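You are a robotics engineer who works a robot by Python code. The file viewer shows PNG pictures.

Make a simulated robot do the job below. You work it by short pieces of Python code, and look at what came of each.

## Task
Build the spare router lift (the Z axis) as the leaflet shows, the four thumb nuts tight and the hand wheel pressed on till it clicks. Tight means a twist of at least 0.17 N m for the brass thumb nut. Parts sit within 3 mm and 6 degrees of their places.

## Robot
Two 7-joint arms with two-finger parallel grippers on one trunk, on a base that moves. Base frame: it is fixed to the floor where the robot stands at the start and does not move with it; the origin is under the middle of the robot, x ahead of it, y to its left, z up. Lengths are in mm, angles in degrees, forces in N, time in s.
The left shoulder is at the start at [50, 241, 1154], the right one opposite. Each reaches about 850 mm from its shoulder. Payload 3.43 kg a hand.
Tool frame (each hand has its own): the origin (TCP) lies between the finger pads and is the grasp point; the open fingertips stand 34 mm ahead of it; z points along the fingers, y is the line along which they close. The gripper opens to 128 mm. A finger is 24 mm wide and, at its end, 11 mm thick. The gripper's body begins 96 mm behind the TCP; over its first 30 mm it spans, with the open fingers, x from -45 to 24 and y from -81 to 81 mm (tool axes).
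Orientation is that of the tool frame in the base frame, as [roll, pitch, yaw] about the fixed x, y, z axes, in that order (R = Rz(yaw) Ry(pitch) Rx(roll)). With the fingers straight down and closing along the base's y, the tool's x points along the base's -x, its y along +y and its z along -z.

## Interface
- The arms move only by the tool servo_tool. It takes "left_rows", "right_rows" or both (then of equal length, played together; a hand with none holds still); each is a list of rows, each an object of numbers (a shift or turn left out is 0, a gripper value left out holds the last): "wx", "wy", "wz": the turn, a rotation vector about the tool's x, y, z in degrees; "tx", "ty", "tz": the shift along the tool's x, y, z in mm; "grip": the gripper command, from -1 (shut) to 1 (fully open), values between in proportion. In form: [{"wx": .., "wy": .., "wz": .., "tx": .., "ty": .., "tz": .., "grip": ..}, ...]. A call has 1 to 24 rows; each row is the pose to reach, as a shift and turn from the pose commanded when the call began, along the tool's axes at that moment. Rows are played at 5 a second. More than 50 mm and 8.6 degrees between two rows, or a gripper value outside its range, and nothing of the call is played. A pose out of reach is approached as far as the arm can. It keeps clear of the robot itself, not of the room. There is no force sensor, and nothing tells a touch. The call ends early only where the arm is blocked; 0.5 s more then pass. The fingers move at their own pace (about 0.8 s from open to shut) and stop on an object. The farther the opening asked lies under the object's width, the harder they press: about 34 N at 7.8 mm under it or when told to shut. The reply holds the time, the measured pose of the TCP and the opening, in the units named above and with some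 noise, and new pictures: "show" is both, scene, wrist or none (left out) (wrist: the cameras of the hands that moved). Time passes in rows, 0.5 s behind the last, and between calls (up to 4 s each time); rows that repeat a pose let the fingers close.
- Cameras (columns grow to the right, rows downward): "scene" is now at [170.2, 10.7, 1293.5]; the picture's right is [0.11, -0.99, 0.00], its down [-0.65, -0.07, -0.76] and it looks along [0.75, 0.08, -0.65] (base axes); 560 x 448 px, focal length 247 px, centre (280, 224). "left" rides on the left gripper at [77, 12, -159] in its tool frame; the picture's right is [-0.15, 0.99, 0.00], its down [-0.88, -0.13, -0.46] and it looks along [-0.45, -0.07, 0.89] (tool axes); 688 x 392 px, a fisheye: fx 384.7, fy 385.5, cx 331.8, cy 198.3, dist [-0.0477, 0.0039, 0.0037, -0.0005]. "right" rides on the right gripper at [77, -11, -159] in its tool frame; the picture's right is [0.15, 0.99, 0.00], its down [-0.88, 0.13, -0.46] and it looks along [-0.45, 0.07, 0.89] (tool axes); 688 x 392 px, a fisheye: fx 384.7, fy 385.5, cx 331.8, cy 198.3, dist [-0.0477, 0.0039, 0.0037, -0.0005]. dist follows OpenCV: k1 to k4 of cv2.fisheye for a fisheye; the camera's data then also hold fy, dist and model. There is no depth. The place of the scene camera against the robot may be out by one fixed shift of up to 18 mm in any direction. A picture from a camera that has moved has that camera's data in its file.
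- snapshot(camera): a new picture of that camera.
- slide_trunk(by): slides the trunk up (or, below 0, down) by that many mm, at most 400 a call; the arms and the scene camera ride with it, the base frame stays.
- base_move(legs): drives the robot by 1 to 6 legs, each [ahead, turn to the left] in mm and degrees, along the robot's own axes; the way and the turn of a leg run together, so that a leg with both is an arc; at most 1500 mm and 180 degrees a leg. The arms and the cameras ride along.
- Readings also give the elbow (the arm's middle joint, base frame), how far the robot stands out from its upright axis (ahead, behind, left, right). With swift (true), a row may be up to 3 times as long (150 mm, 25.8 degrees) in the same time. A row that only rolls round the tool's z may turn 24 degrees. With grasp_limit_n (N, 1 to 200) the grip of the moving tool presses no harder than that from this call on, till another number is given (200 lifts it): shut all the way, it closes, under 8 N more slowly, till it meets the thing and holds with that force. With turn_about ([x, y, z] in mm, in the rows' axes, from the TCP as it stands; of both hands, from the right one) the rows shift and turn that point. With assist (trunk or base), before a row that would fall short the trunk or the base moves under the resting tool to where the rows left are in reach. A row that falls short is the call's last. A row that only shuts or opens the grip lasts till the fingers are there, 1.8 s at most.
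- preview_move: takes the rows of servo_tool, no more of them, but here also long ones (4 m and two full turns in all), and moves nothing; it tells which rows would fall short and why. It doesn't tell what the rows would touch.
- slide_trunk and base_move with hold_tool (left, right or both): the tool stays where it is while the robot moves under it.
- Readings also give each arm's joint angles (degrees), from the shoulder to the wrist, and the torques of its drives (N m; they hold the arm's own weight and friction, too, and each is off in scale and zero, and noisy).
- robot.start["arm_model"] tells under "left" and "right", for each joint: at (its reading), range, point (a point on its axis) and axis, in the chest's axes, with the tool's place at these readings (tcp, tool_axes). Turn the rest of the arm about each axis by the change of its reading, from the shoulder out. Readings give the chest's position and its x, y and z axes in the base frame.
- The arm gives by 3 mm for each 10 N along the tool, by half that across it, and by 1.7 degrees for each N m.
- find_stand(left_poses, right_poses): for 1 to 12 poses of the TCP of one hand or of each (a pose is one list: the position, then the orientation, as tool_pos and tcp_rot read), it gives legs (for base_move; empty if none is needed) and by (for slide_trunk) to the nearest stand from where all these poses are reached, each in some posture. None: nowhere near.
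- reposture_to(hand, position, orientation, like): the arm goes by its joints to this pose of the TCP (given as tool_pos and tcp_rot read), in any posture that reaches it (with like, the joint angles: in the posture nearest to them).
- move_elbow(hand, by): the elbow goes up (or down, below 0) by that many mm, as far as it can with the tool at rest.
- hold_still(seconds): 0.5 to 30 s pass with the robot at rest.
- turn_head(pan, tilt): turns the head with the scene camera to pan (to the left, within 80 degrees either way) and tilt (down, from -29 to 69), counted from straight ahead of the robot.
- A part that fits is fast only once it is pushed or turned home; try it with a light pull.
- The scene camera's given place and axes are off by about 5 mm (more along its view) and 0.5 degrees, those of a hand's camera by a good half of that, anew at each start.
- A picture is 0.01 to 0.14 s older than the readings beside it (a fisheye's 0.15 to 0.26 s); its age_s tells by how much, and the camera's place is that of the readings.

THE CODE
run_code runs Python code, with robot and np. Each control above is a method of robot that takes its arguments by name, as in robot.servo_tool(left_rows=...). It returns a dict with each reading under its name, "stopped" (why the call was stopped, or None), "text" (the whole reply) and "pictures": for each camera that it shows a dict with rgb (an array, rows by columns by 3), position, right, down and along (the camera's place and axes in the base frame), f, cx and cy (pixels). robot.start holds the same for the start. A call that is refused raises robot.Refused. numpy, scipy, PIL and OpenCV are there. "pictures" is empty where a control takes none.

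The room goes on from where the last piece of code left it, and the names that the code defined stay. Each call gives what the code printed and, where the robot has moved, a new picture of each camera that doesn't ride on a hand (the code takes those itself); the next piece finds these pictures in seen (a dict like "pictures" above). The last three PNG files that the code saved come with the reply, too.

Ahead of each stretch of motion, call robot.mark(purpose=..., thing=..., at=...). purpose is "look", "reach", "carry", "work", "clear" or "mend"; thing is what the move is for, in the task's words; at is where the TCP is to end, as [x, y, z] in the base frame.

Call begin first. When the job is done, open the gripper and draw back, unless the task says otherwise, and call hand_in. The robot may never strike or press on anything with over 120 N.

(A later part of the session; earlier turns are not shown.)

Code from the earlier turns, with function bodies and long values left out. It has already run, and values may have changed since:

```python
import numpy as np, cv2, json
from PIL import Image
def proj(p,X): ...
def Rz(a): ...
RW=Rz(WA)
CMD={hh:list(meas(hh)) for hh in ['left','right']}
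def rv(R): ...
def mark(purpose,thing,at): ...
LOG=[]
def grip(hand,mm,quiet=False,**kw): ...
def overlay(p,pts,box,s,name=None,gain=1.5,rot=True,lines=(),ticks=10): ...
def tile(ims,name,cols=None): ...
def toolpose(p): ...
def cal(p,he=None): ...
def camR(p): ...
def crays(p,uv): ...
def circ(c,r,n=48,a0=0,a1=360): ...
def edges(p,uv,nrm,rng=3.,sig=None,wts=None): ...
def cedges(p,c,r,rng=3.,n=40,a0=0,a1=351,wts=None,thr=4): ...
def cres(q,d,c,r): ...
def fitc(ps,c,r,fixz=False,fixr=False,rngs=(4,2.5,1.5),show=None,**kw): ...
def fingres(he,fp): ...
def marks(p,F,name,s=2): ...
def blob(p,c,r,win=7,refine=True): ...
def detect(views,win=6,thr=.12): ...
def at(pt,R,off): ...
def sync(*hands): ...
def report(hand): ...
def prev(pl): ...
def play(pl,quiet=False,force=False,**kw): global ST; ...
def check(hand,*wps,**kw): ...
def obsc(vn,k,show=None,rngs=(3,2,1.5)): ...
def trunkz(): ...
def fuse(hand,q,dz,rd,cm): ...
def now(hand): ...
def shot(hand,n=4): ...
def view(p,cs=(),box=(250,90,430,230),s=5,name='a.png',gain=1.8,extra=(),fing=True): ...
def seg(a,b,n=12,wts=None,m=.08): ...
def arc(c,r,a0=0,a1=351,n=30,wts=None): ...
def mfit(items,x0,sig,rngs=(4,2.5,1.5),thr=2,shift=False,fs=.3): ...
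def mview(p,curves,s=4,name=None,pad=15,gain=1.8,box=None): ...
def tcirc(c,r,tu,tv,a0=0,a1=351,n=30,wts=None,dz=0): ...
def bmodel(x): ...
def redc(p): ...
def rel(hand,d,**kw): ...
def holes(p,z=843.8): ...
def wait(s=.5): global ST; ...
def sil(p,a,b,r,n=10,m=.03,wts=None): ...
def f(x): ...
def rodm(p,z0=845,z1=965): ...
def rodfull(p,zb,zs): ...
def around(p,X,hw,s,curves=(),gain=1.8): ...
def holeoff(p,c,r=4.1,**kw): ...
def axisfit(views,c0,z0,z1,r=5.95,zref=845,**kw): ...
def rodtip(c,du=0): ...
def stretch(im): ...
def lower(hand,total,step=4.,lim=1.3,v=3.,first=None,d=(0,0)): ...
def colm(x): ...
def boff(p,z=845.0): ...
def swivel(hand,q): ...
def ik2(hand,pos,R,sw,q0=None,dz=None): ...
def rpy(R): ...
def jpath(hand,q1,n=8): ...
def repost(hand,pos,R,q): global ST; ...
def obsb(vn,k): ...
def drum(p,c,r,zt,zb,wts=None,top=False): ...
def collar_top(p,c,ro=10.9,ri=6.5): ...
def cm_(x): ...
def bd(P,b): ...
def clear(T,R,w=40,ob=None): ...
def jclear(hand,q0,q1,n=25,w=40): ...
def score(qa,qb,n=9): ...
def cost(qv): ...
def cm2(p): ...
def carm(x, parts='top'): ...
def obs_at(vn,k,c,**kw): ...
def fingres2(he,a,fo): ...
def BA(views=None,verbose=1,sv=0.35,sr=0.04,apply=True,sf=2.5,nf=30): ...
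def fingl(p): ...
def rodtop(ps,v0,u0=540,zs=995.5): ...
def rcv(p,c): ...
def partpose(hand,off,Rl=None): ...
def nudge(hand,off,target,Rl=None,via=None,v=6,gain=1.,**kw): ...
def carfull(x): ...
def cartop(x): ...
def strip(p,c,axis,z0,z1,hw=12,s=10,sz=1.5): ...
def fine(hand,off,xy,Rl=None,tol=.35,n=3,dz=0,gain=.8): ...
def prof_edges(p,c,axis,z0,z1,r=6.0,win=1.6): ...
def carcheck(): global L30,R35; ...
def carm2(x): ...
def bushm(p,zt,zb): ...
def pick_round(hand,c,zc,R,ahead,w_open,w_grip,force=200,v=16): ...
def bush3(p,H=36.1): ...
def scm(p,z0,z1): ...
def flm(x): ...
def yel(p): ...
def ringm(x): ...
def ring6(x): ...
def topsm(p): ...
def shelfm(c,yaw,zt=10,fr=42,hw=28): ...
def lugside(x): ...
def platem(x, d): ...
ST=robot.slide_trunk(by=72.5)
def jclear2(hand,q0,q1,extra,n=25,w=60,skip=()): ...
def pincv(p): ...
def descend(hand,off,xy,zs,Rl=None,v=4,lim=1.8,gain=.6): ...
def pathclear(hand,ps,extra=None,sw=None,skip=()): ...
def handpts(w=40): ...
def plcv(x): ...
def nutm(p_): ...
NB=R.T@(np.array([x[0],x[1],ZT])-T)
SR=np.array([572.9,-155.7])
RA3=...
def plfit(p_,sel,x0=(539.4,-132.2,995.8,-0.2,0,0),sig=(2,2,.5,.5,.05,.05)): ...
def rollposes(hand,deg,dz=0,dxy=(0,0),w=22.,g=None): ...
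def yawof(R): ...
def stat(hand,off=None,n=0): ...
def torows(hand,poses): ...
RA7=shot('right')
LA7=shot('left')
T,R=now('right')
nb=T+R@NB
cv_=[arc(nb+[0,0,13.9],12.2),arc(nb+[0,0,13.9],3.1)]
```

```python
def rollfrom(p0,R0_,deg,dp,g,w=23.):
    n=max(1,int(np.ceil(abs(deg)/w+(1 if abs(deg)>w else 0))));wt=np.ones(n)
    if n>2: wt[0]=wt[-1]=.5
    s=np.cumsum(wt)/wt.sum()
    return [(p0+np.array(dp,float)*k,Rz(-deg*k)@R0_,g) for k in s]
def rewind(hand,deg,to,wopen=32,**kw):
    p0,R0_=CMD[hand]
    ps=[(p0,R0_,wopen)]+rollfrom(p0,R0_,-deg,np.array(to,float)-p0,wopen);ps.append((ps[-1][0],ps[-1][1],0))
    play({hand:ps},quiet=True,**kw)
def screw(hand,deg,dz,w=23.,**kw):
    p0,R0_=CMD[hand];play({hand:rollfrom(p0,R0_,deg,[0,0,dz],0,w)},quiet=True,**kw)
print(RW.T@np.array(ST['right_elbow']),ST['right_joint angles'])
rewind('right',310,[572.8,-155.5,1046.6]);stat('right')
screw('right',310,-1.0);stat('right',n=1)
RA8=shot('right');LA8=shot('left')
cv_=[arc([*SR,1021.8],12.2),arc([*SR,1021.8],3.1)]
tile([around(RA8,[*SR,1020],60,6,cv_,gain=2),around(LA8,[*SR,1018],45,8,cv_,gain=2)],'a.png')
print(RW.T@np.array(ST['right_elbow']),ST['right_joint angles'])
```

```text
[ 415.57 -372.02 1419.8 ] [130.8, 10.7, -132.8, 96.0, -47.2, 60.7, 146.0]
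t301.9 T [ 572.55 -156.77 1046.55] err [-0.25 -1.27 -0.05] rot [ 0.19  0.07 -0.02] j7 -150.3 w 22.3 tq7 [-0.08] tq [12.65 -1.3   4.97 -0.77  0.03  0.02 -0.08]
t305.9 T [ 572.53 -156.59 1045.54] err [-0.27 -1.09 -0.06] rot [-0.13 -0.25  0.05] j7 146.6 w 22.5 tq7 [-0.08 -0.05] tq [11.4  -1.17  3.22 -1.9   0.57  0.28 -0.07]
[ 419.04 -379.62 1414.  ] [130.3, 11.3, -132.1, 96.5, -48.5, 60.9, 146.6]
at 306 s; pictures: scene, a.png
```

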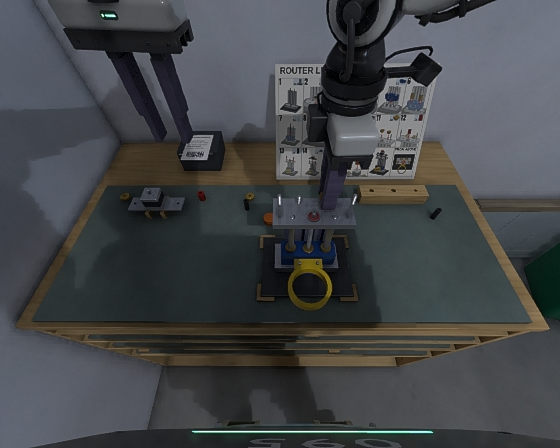

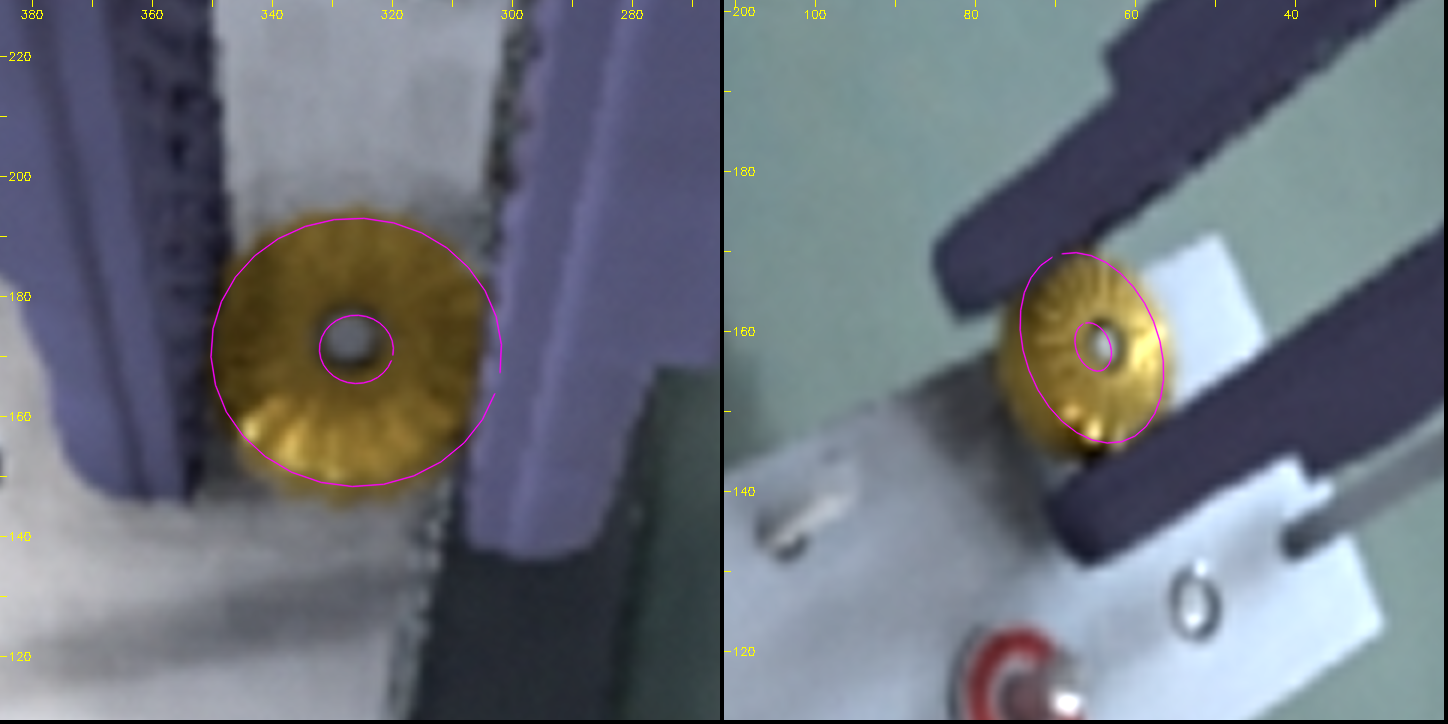

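```python
rewind('right',310,[572.8,-155.3,1046.2]);stat('right')
screw('right',310,-1.0);stat('right',n=1)
RA9=shot('right');LA9=shot('left')
tile([around(RA9,[*SR,1020],60,6,cv_,gain=2),around(LA9,[*SR,1018],45,8,cv_,gain=2)],'a.png')
```

```text
t310.8 T [ 572.36 -156.56 1045.85] err [-0.44 -1.26 -0.35] rot [-0.28 -0.14  0.3 ] j7 -150.4 w 23.0 tq7 [0.03] tq [12.78 -2.28  5.15 -0.76  0.16  0.03  0.03]
t314.7 T [ 572.65 -156.07 1044.91] err [-0.15 -0.77 -0.29] rot [ 0.07 -0.06 -0.02] j7 147.2 w 22.4 tq7 [ 0.03 -0.01] tq [11.78 -1.    3.25 -1.29  0.6   0.24  0.01]
at 315 s; pictures: scene, a.png
```

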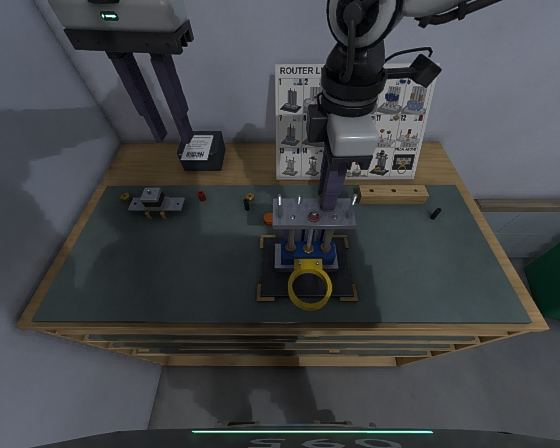

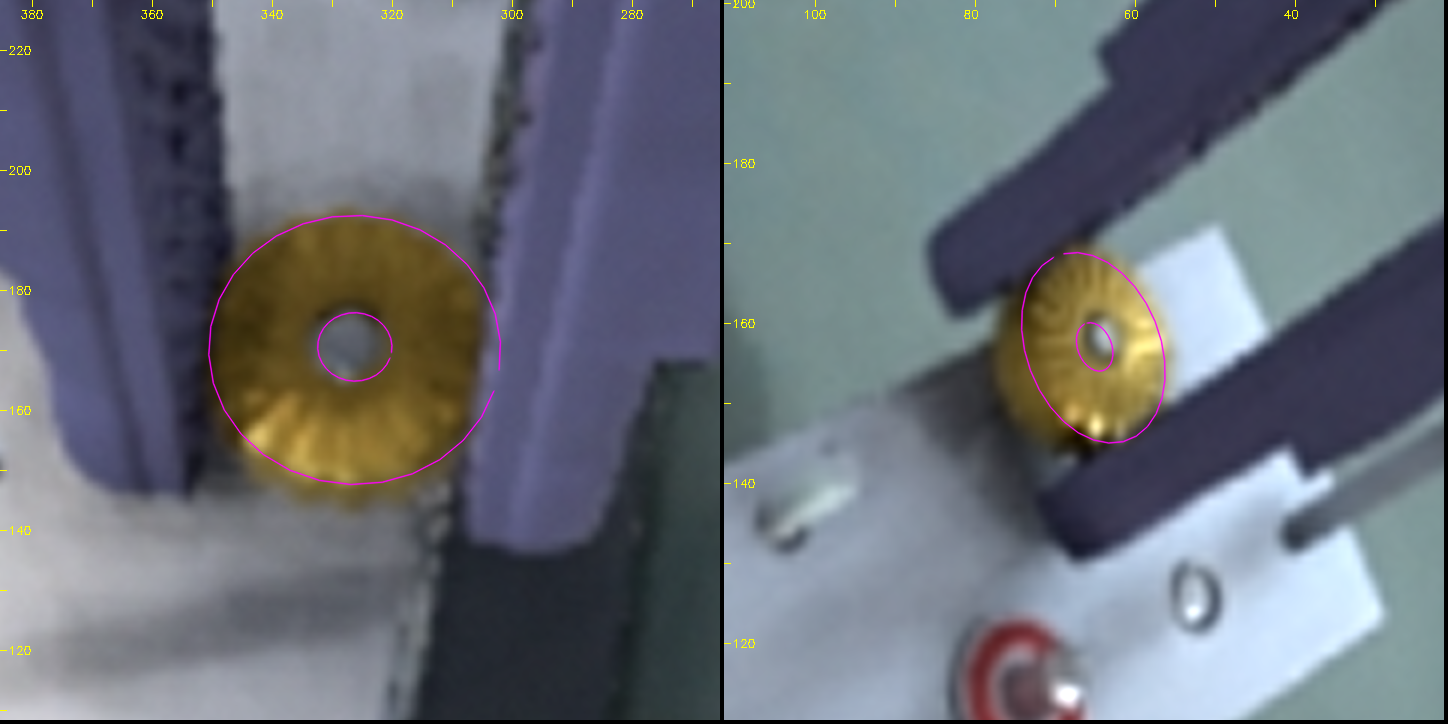

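```python
def goldc(p_,X,hw=20):
    uv=proj(cal(p_),np.array(X,float));x0,y0=int(uv[0])-hw,int(uv[1])-hw
    a=p_['rgb'][y0:y0+2*hw,x0:x0+2*hw].astype(float);g=(a[...,0]-a[...,2])/(a.sum(2)+30)
    m=np.clip((g-.03)/.1,0,1);from scipy.ndimage import binary_fill_holes
    m=np.maximum(m,binary_fill_holes(m>.9));yy,xx=np.mgrid[:2*hw,:2*hw]
    return np.array([(m*xx).sum()/m.sum()+x0,(m*yy).sum()/m.sum()+y0]),m.sum()
q_=cal(LA7);print('px per mm z',proj(q_,np.array([*SR,1021.]))-proj(q_,np.array([*SR,1020.])))
for p_ in (LA7,LA8,LA9): print(goldc(p_,[*SR,1018]))
```

```text
px per mm z [-0.56  0.4 ]
(array([ 66.49, 157.46]), np.float64(415.07790908883806))
(array([ 66.54, 156.53]), np.float64(413.08911459965225))
(array([ 67.06, 156.26]), np.float64(413.78049123867993))
at 315 s; pictures: none, as the robot has not moved
```

```python
rewind('right',310,[572.8,-155.3,1046.2]);stat('right')
screw('right',310,-0.8);stat('right',n=1)
LA10=shot('left');print(goldc(LA10,[*SR,1018]))
```

```text
t320.2 T [ 572.61 -156.5  1046.36] err [-0.19 -1.2   0.16] rot [0.07 0.13 0.01] j7 -150.4 w 23.0 tq7 [-0.08] tq [12.79 -1.63  4.92 -0.88  0.    0.05 -0.08]
t324.1 T [ 572.6  -155.81 1045.36] err [-0.2  -0.51 -0.04] rot [ 0.12 -0.18 -0.03] j7 147.5 w 22.4 tq7 [-0.02 -0.16] tq [11.97 -0.69  3.06 -2.51  0.15  0.12 -0.09]
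(array([ 67.69, 156.07]), np.float64(415.7903009965297))
at 324 s; pictures: scene
```

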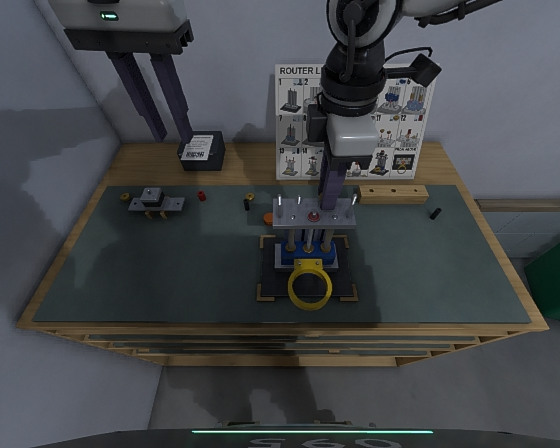

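```python
rewind('right',310,[572.8,-155.3,1046.2]);stat('right')
for d in (120,95,95):
    screw('right',d,-0.25);stat('right',n=1)
    if abs(ST['right_joint torques'][6]+.05)>.15: break
LA11=shot('left');RA11=shot('right');print(goldc(LA11,[*SR,1018]),yawof(CMD['right'][1]))
tile([around(RA11,[*SR,1020],60,6,cv_,gain=2),around(LA11,[*SR,1018],45,8,cv_,gain=2)],'a.png')
```

```text
t329.4 T [ 572.57 -156.1  1045.62] err [-0.23 -0.8  -0.58] rot [0.09 0.07 0.29] j7 -150.5 w 23.1 tq7 [-0.09] tq [12.75 -1.48  5.01 -0.77  0.06  0.   -0.09]
t331.7 T [ 572.46 -155.7  1045.73] err [-0.34 -0.4  -0.22] rot [-0.12 -0.02 -0.06] j7 -31.9 w 23.1 tq7 [ 0.02 -0.02] tq [13.34 -1.6   5.08 -0.74  0.6   0.21  0.  ]
t333.7 T [ 572.18 -156.22 1044.98] err [-0.62 -0.92 -0.72] rot [-0.02 -0.04  0.06] j7 60.2 w 23.6 tq7 [ 0.11 -0.12] tq [12.34 -1.03  4.35 -1.63  0.05 -0.02 -0.  ]
t336.1 T [ 572.37 -155.52 1045.04] err [-0.43 -0.22 -0.41] rot [-0.17 -0.27 -0.14] j7 148.4 w 23.6 tq7 [0.03 0.01] tq [11.69 -0.91  3.31 -1.69  0.48  0.34  0.02]
(array([ 67.86, 155.56]), np.float64(424.68603729535465)) 92.00000000000001
at 336 s; pictures: scene, a.png
```

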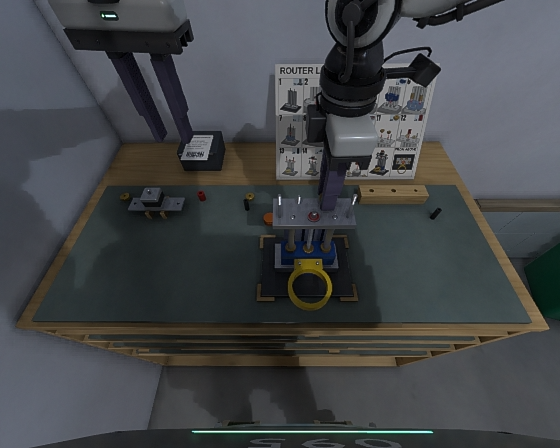

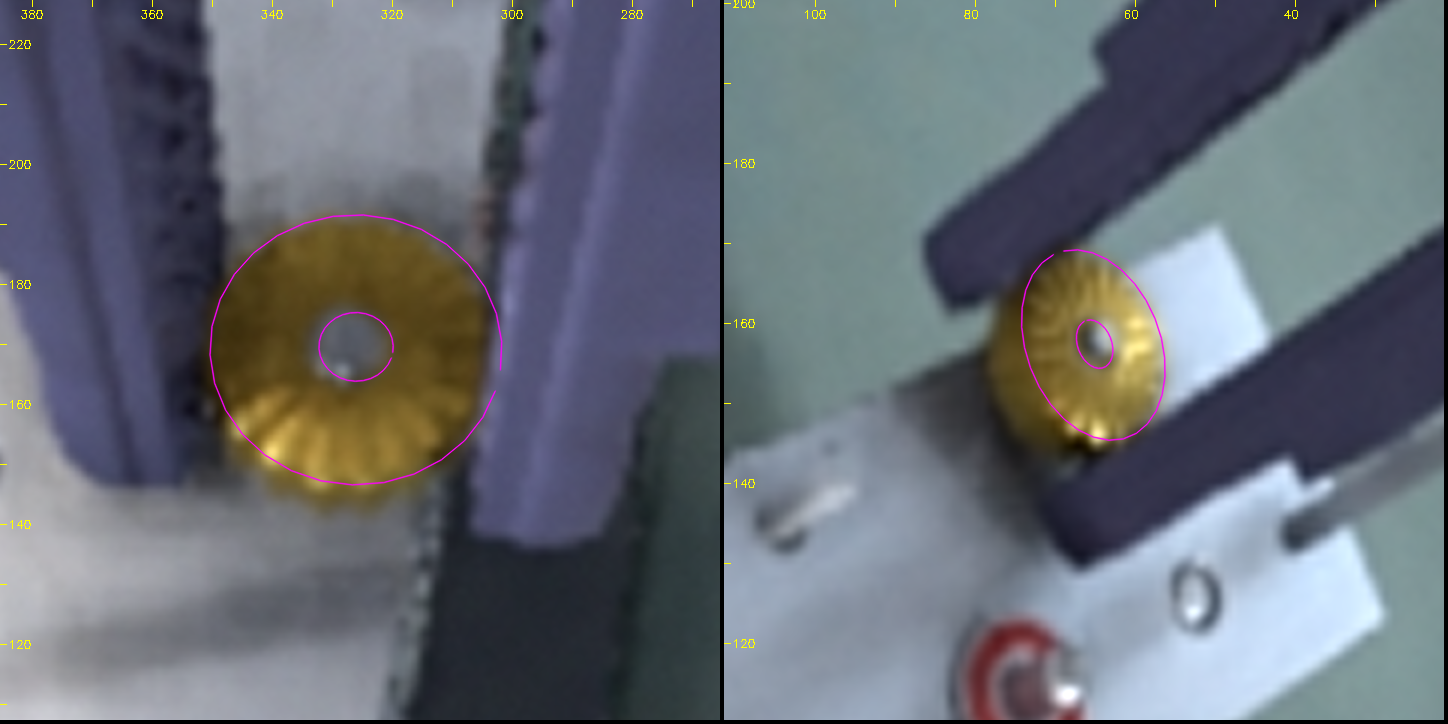

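```python
def polar(p_,c,zt,rs=np.arange(5,13.6,.25),na=360):
    a=np.radians(np.arange(na)*360/na);X=np.stack([c[0]+rs[:,None]*np.cos(a),c[1]+rs[:,None]*np.sin(a),np.full((len(rs),na),zt)],-1)
    uv=proj(cal(p_),X).astype(np.float32);return cv2.remap(p_['rgb'].astype(np.float32),uv[...,0],uv[...,1],cv2.INTER_CUBIC)
def nutc(p_,c,zt):
    x,sd,r=mfit([(p_,lambda x:[arc([x[0],x[1],zt],x[2],0,350,36),arc([x[0],x[1],zt],x[3],0,340,18)])],[c[0],c[1],12.2,3.1],[2,2,.2,.2]);return x
def knurl(p_,c,zt,Ns=(16,18,20,22,24,26,28,30,32),show=None):
    x=nutc(p_,c,zt);P_=polar(p_,x,zt);g=np.log(P_[...,:2].sum(2)+10)[12:26].mean(0)
    from scipy.ndimage import gaussian_filter1d
    g=g-gaussian_filter1d(g,8,mode='wrap');f=np.fft.rfft(g)/180
    if show is not None: show.append(np.clip(cv2.resize(P_,None,fx=4,fy=3)*2,0,255).astype(np.uint8))
    return x,f
ims=[]
for nm,zt in (('RA5',1026),('RA6',1025.5),('RA7',1025),('RA8',1024.2),('RA9',1023.3),('RA11',1021.9)):
    x,f=knurl(globals()[nm],SR,zt,show=ims);k=np.argsort(-np.abs(f[10:50]))[:4]+10
    print(nm,x,[(int(i),round(abs(f[i]),3),round(-np.degrees(np.angle(f[i]))/i%(360/i),1)) for i in k])
tile(ims,'a.png',1)
```

```text
RA5 [ 572.56 -155.53   12.23    3.31] [(19, np.float32(0.055), np.float64(18.0)), (18, np.float32(0.047), np.float64(7.5)), (16, np.float32(0.047), np.float64(5.1)), (20, np.float32(0.046), np.float64(10.9))]
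RA6 [ 572.7  -155.7    12.07    2.63] [(18, np.float32(0.066), np.float64(12.6)), (21, np.float32(0.038), np.float64(13.3)), (15, np.float32(0.038), np.float64(10.1)), (14, np.float32(0.036), np.float64(25.6))]
RA7 [ 572.89 -155.77   11.96    1.94] [(19, np.float32(0.046), np.float64(0.3)), (20, np.float32(0.029), np.float64(15.1)), (18, np.float32(0.022), np.float64(5.1)), (11, np.float32(0.022), np.float64(15.2))]
RA8 [ 572.11 -155.88   11.97    1.82] [(19, np.float32(0.045), np.float64(6.8)), (16, np.float32(0.026), np.float64(9.1)), (20, np.float32(0.026), np.float64(2.9)), (15, np.float32(0.024), np.float64(18.1))]
RA9 [ 572.26 -156.34   12.03    2.85] [(18, np.float32(0.035), np.float64(17.5)), (19, np.float32(0.031), np.float64(11.8)), (15, np.float32(0.029), np.float64(23.9)), (21, np.float32(0.023), np.float64(15.9))]
RA11 [ 572.34 -155.87   11.97    3.17] [(19, np.float32(0.05), np.float64(18.1)), (16, np.float32(0.027), np.float64(0.7)), (18, np.float32(0.026), np.float64(3.5)), (21, np.float32(0.024), np.float64(5.5))]
at 336 s; pictures: a.png
```

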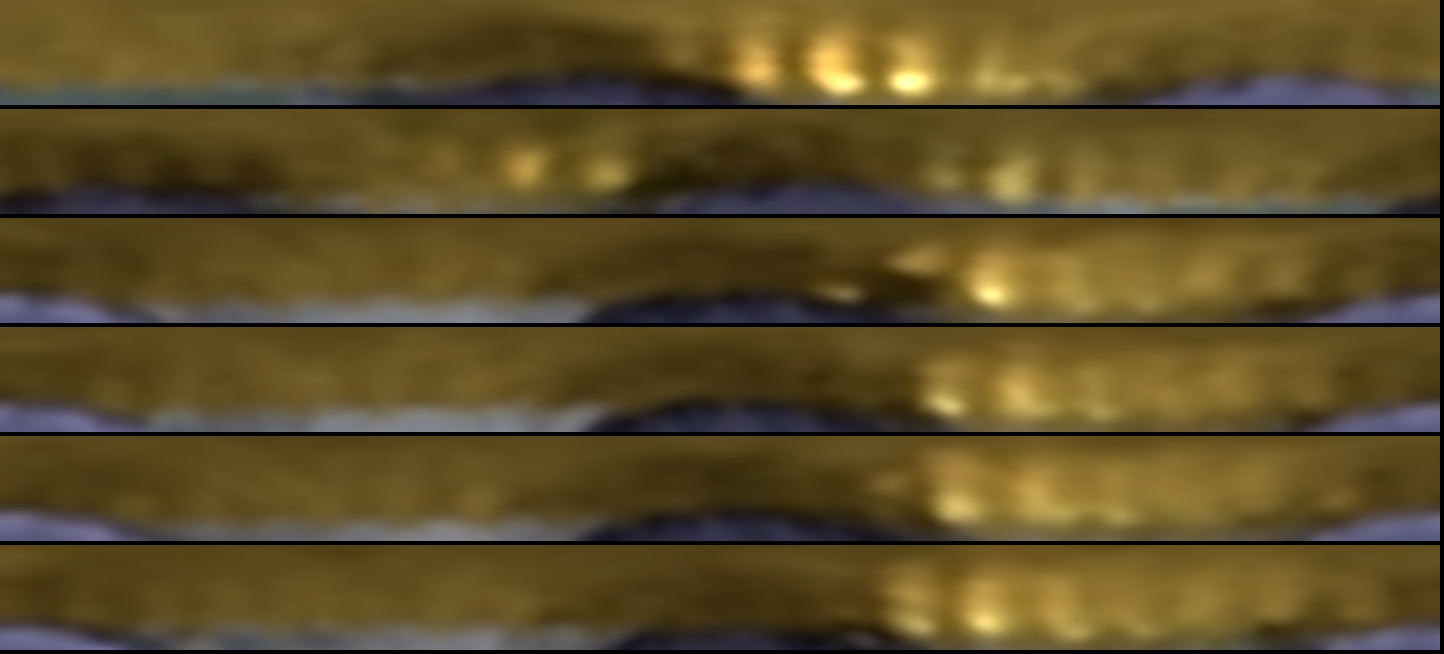

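```python
LA11=shot('left',8);RA11=shot('right',8)
screw('right',8,0);stat('right',n=1)
LA12=shot('left',8);RA12=shot('right',8)
ims=[]
for p_ in (RA11,RA12,LA11,LA12):
    x,f=knurl(p_,SR,1021.9,show=ims);print(x,round(abs(f[18]),3),round(-np.degrees(np.angle(f[18]))/18%20,1))
tile(ims,'a.png',1)
tile([around(p_,[*SR,1020],25,12,gain=2) for p_ in (LA11,LA12)],'b.png')
```

```text
t337.6 T [ 572.72 -155.43 1045.47] err [-0.08 -0.13  0.02] rot [-0.09 -0.32 -0.2 ] j7 155.5 w 22.6 tq7 [0. 0.] tq [11.8  -0.52  3.02 -1.67  0.35  0.51  0.  ]
[ 572.35 -155.87   11.98    3.17] 0.025 3.5
[ 572.59 -155.91   12.12    3.18] 0.05 6.1
[ 572.41 -155.84   11.82    0.3 ] 0.016 16.4
[ 573.03 -156.07   11.49    0.13] 0.019 18.4
at 338 s; pictures: scene, a.png, b.png
```

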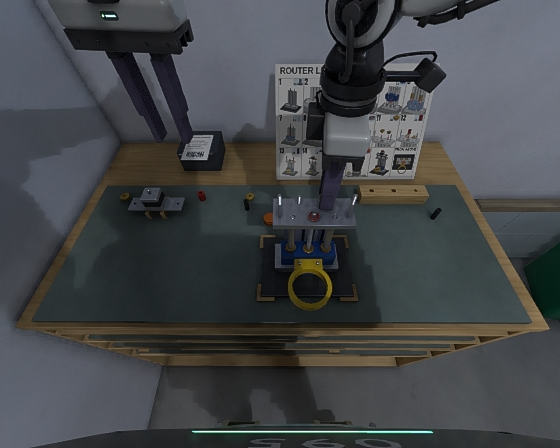

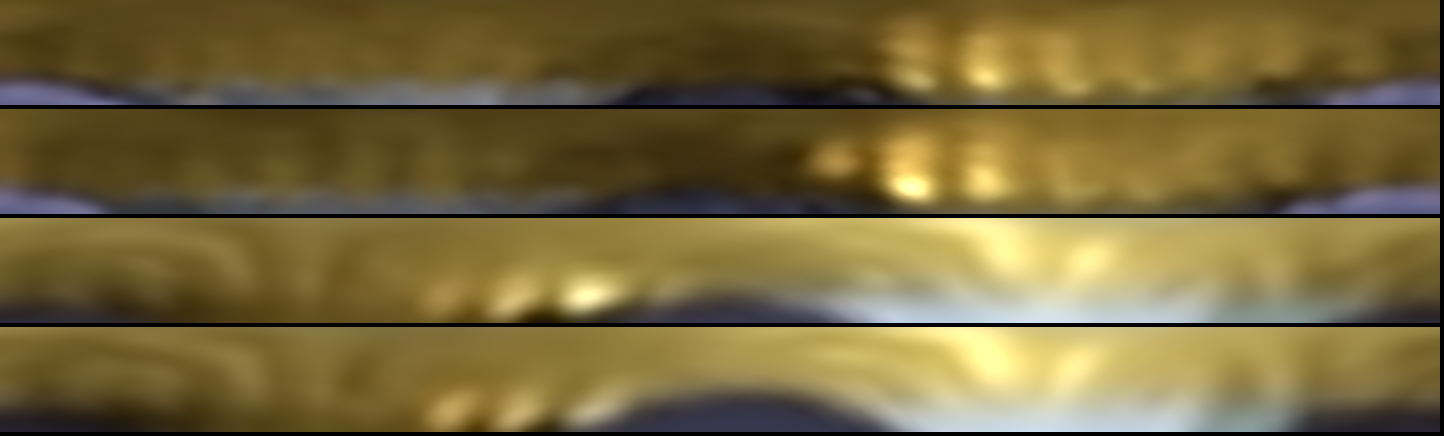

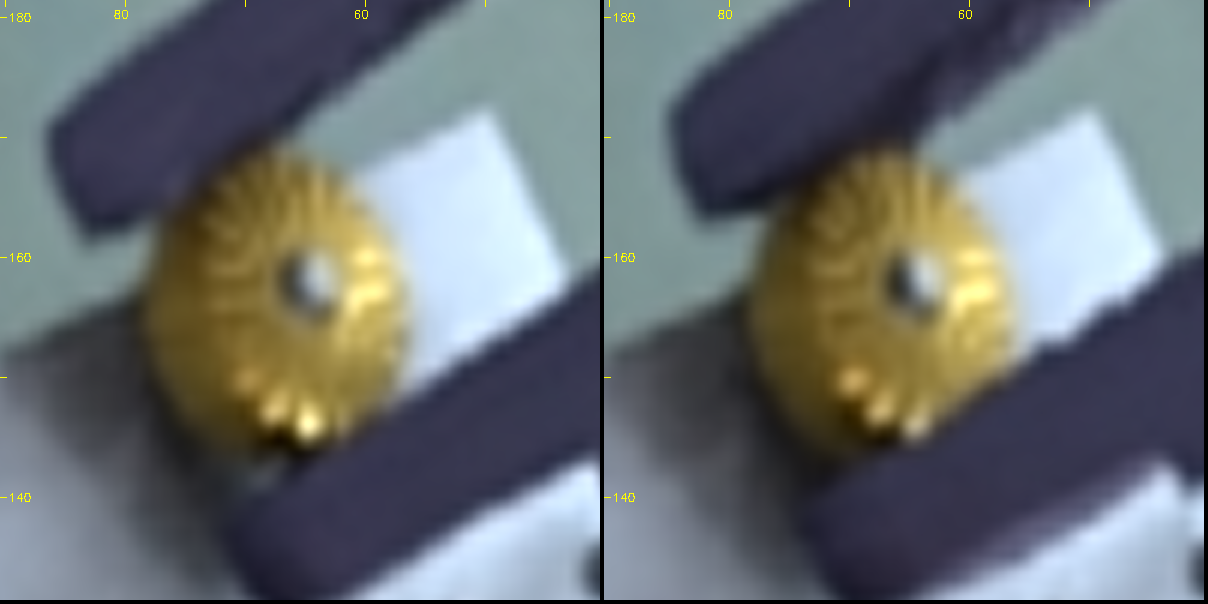

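```python
rewind('right',150,[572.8,-155.5,1045.8],grasp_limit_n=34);stat('right',n=1)
LA13=shot('left',8);RA13=shot('right',8)
screw('right',9,0);stat('right',n=2)
LA14=shot('left',8);RA14=shot('right',8)
ims=[]
for p_ in (RA13,RA14):
    x,f=knurl(p_,SR,1021.9,show=ims);print(x,round(abs(f[18]),3),round(-np.degrees(np.angle(f[18]))/18%20,1))
tile(ims,'a.png',1)
tile([around(p_,[*SR,1020],25,9,gain=2) for p_ in (LA12,LA13,LA14)],'b.png')
```

```text
t341.5 T [ 571.97 -156.83 1045.95] err [-0.83 -1.33  0.15] rot [-0.08 -0.15  0.18] j7 15.0 w 23.4 tq7 [ 0.02 -0.1 ] tq [12.36 -1.41  4.59 -1.23  0.31 -0.04 -0.04]
t343.1 T [ 572.94 -155.84 1045.69] err [ 0.14 -0.34 -0.11] rot [-0.18 -0.03  0.15] j7 23.4 w 23.1 tq7 [0.17 0.06 0.1 ] tq [12.6  -1.51  4.5  -1.74  0.14 -0.01  0.11]
[ 573.26 -155.92   12.32    2.84] 0.05 13.1
[ 572.74 -155.74   11.93    2.96] 0.041 13.8
at 343 s; pictures: scene, a.png, b.png
```

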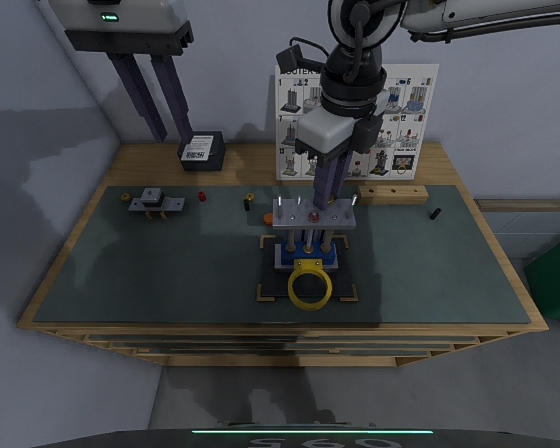

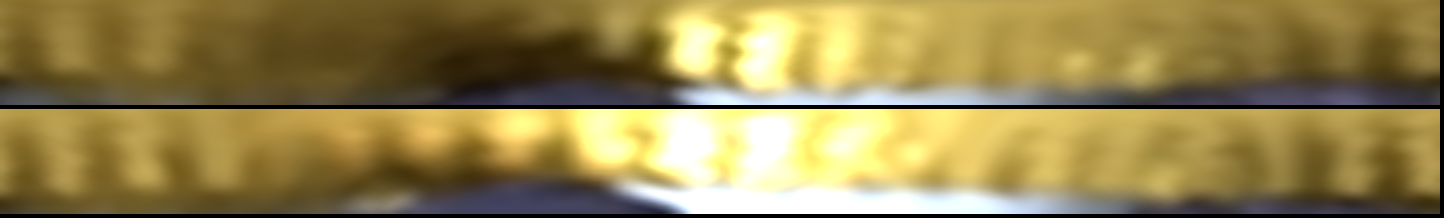

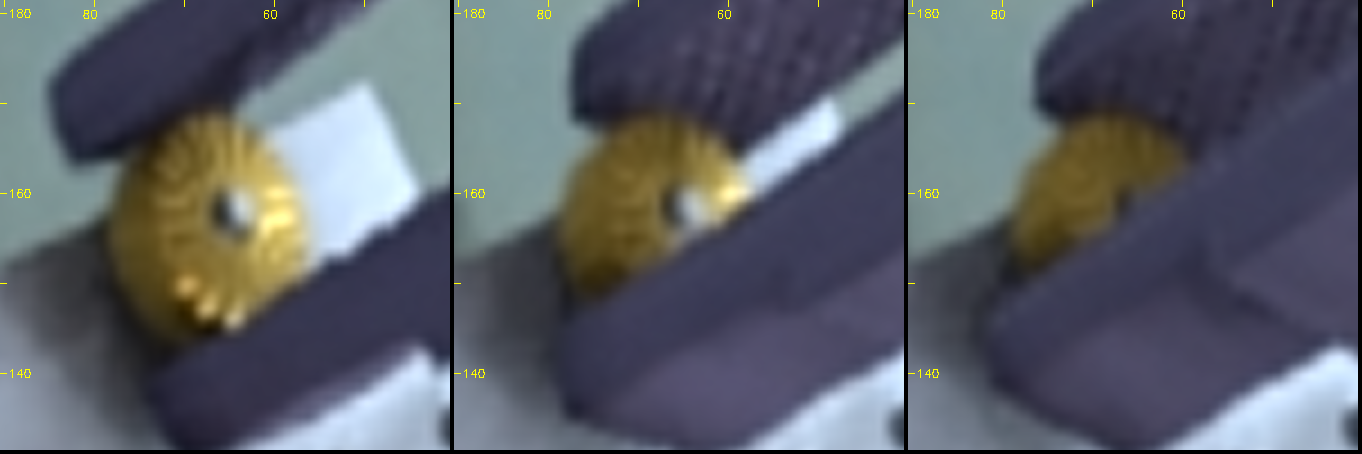

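```python
tq=[];ws=[];j7=[]
for i in range(8):
    wait();tq.append(ST['right_joint torques'][6]);ws.append(ST['right_gripper_width']);j7.append(ST['right_joint angles'][6])
print(tq,np.mean(tq),ws,j7)
free=[l[7][6] for l in LOG if l[0]=='right' and l[1]<328];print(np.mean(free),np.std(free),len(free))
RA15=shot('right',8)
ims=[]
for p_ in (RA13,RA14,RA15):
    x,f=knurl(p_,SR,1021.9,show=ims);print(x,round(abs(f[18]),3),round(-np.degrees(np.angle(f[18]))/18%20,1))
tile([around(p_,[*SR,1020],45,5,gain=1.2) for p_ in (RA13,RA14,RA15)],'b.png')
```

```text
[-0.05, 0.11, 0.14, 0.12, 0.08, 0.06, -0.08, -0.12] 0.0325 [23.1, 23.1, 23.1, 23.1, 23.1, 23.1, 23.1, 23.1] [23.4, 23.4, 23.4, 23.4, 23.4, 23.4, 23.5, 23.5]
-0.03906542056074765 0.06615660703761696 107
[ 573.26 -155.92   12.32    2.84] 0.05 13.1
[ 572.74 -155.74   11.93    2.96] 0.041 13.8
[ 572.41 -155.71   11.87    2.99] 0.041 13.9
at 347 s; pictures: scene, b.png
```

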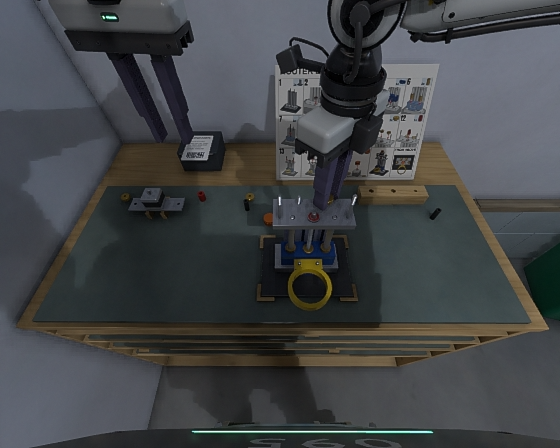

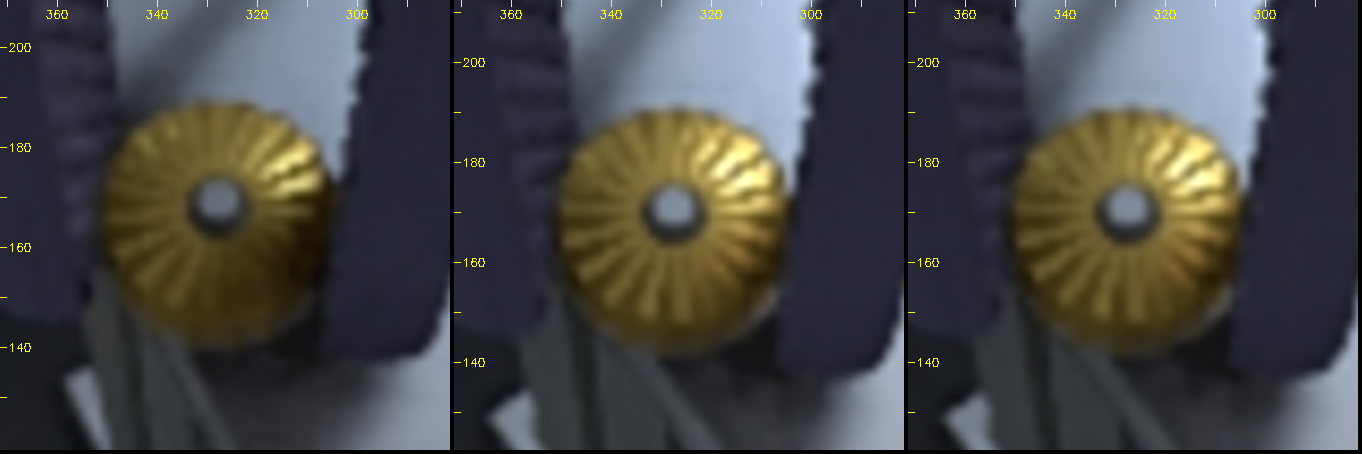

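```python
p0,R0_=CMD['right'];print(yawof(R0_))
play({'right':[(p0,Rz(-23)@R0_,0),(p0,Rz(-46)@R0_,0)]},quiet=True)
stat('right',n=0);j=[ST['right_joint angles'][6]];tq=[ST['right_joint torques'][6]]
for i in range(3): wait();j.append(ST['right_joint angles'][6]);tq.append(ST['right_joint torques'][6])
print(j,tq)
RA16=shot('right',8);LA16=shot('left',8)
ims=[]
for p_ in (RA13,RA15,RA16):
    x,f=knurl(p_,SR,1021.9,show=ims);print(x,round(abs(f[18]),3),round(-np.degrees(np.angle(f[18]))/18%20,1))
tile(ims,'a.png',1)
tile([around(p_,[*SR,1020],25,9,gain=2) for p_ in (LA12,LA13,LA16)],'b.png')
```

```text
-135.0
t348.1 T [ 573.12 -156.02 1045.56] err [ 0.32 -0.52 -0.24] rot [-0.03  0.08  0.47] j7 66.9 w 23.2 tq7 [0.57] tq [12.91 -1.26  4.3  -2.33  0.24 -0.06  0.57]
[66.9, 67.0, 67.1, 67.1] [0.57, 0.35, 0.21, 0.19]
[ 573.26 -155.92   12.32    2.84] 0.05 13.1
[ 572.41 -155.71   11.87    2.99] 0.041 13.9
[ 572.45 -155.69   11.51    2.59] 0.162 16.9
at 350 s; pictures: scene, a.png, b.png
```

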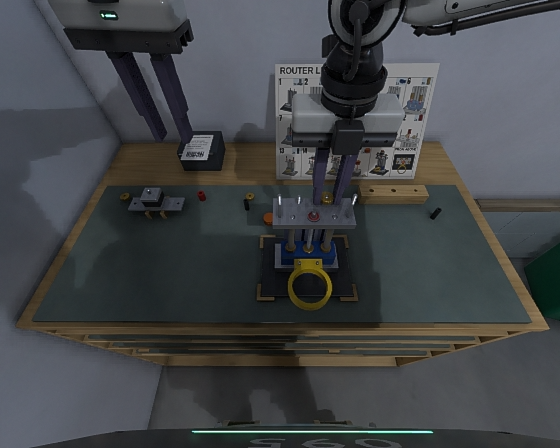

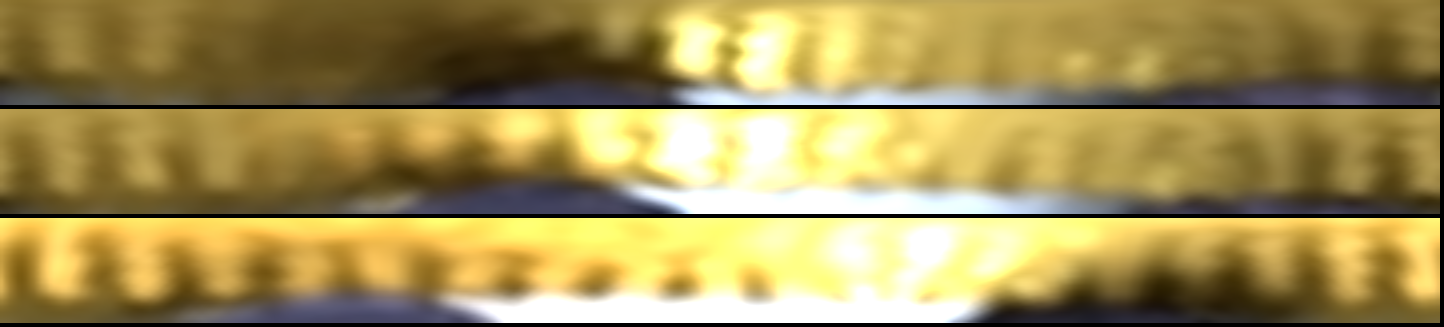

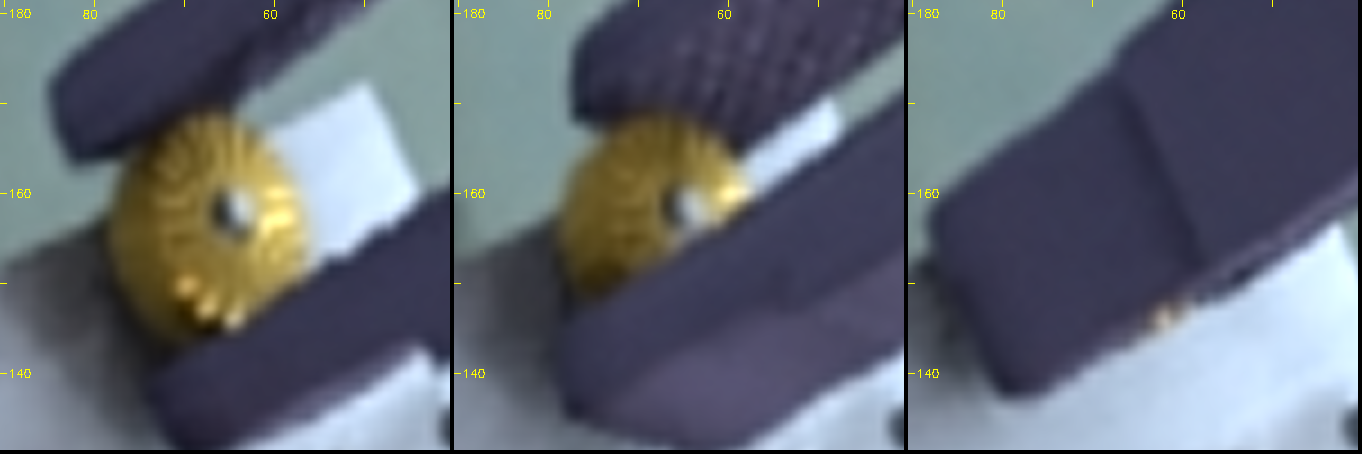

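```python
allp={k:v for k,v in globals().items() if isinstance(v,dict) and 'rgb' in v and k[0] in 'LRS' and 'T' in v and k not in('RL',)}
def views(X,maxd=520,n=12):
    res=[]
    for k,p_ in allp.items():
        q_=cal(p_);uv=proj(q_,np.array(X,float));d=np.array(X)-q_['position']
        if 15<uv[0]<673 and 15<uv[1]<290 and d@q_['along']>0 and np.linalg.norm(d)<maxd:
            res.append((round(np.linalg.norm(d)),k,round(np.degrees(np.arcsin(-d[2]/np.linalg.norm(d))))))
    return sorted(res)[:n]
def sheet(X,hwmm,vs,name,cols=6,gain=2,curves=None,px=250):
    ims=[]
    for d_,k,el in vs:
        hw=hwmm*385/d_;im=around(allp[k],X,hw,px/2/hw,curves(allp[k]) if curves else (),gain=gain);cv2.putText(im,'%s %d %d'%(k,d_,el),(30,px-10),0,.5,(255,255,255),1);ims.append(im)
    tile(ims,name,cols)
sheet([750,155,825],25,views([750,155,825],n=18),'a.png')
sheet([711.6,257.4,855],75,views([711.6,257.4,855],n=12),'b.png',4,px=380)
Image.fromarray(np.clip(RA3['rgb'][:200+150,:210]*1.3,0,255).astype(np.uint8)[::-1,::-1]).resize((840,1400),Image.LANCZOS).rotate(52,expand=True).crop((300,300,1500,1400)).save('c.png')
```

```text
at 350 s; pictures: a.png, b.png, c.png
```

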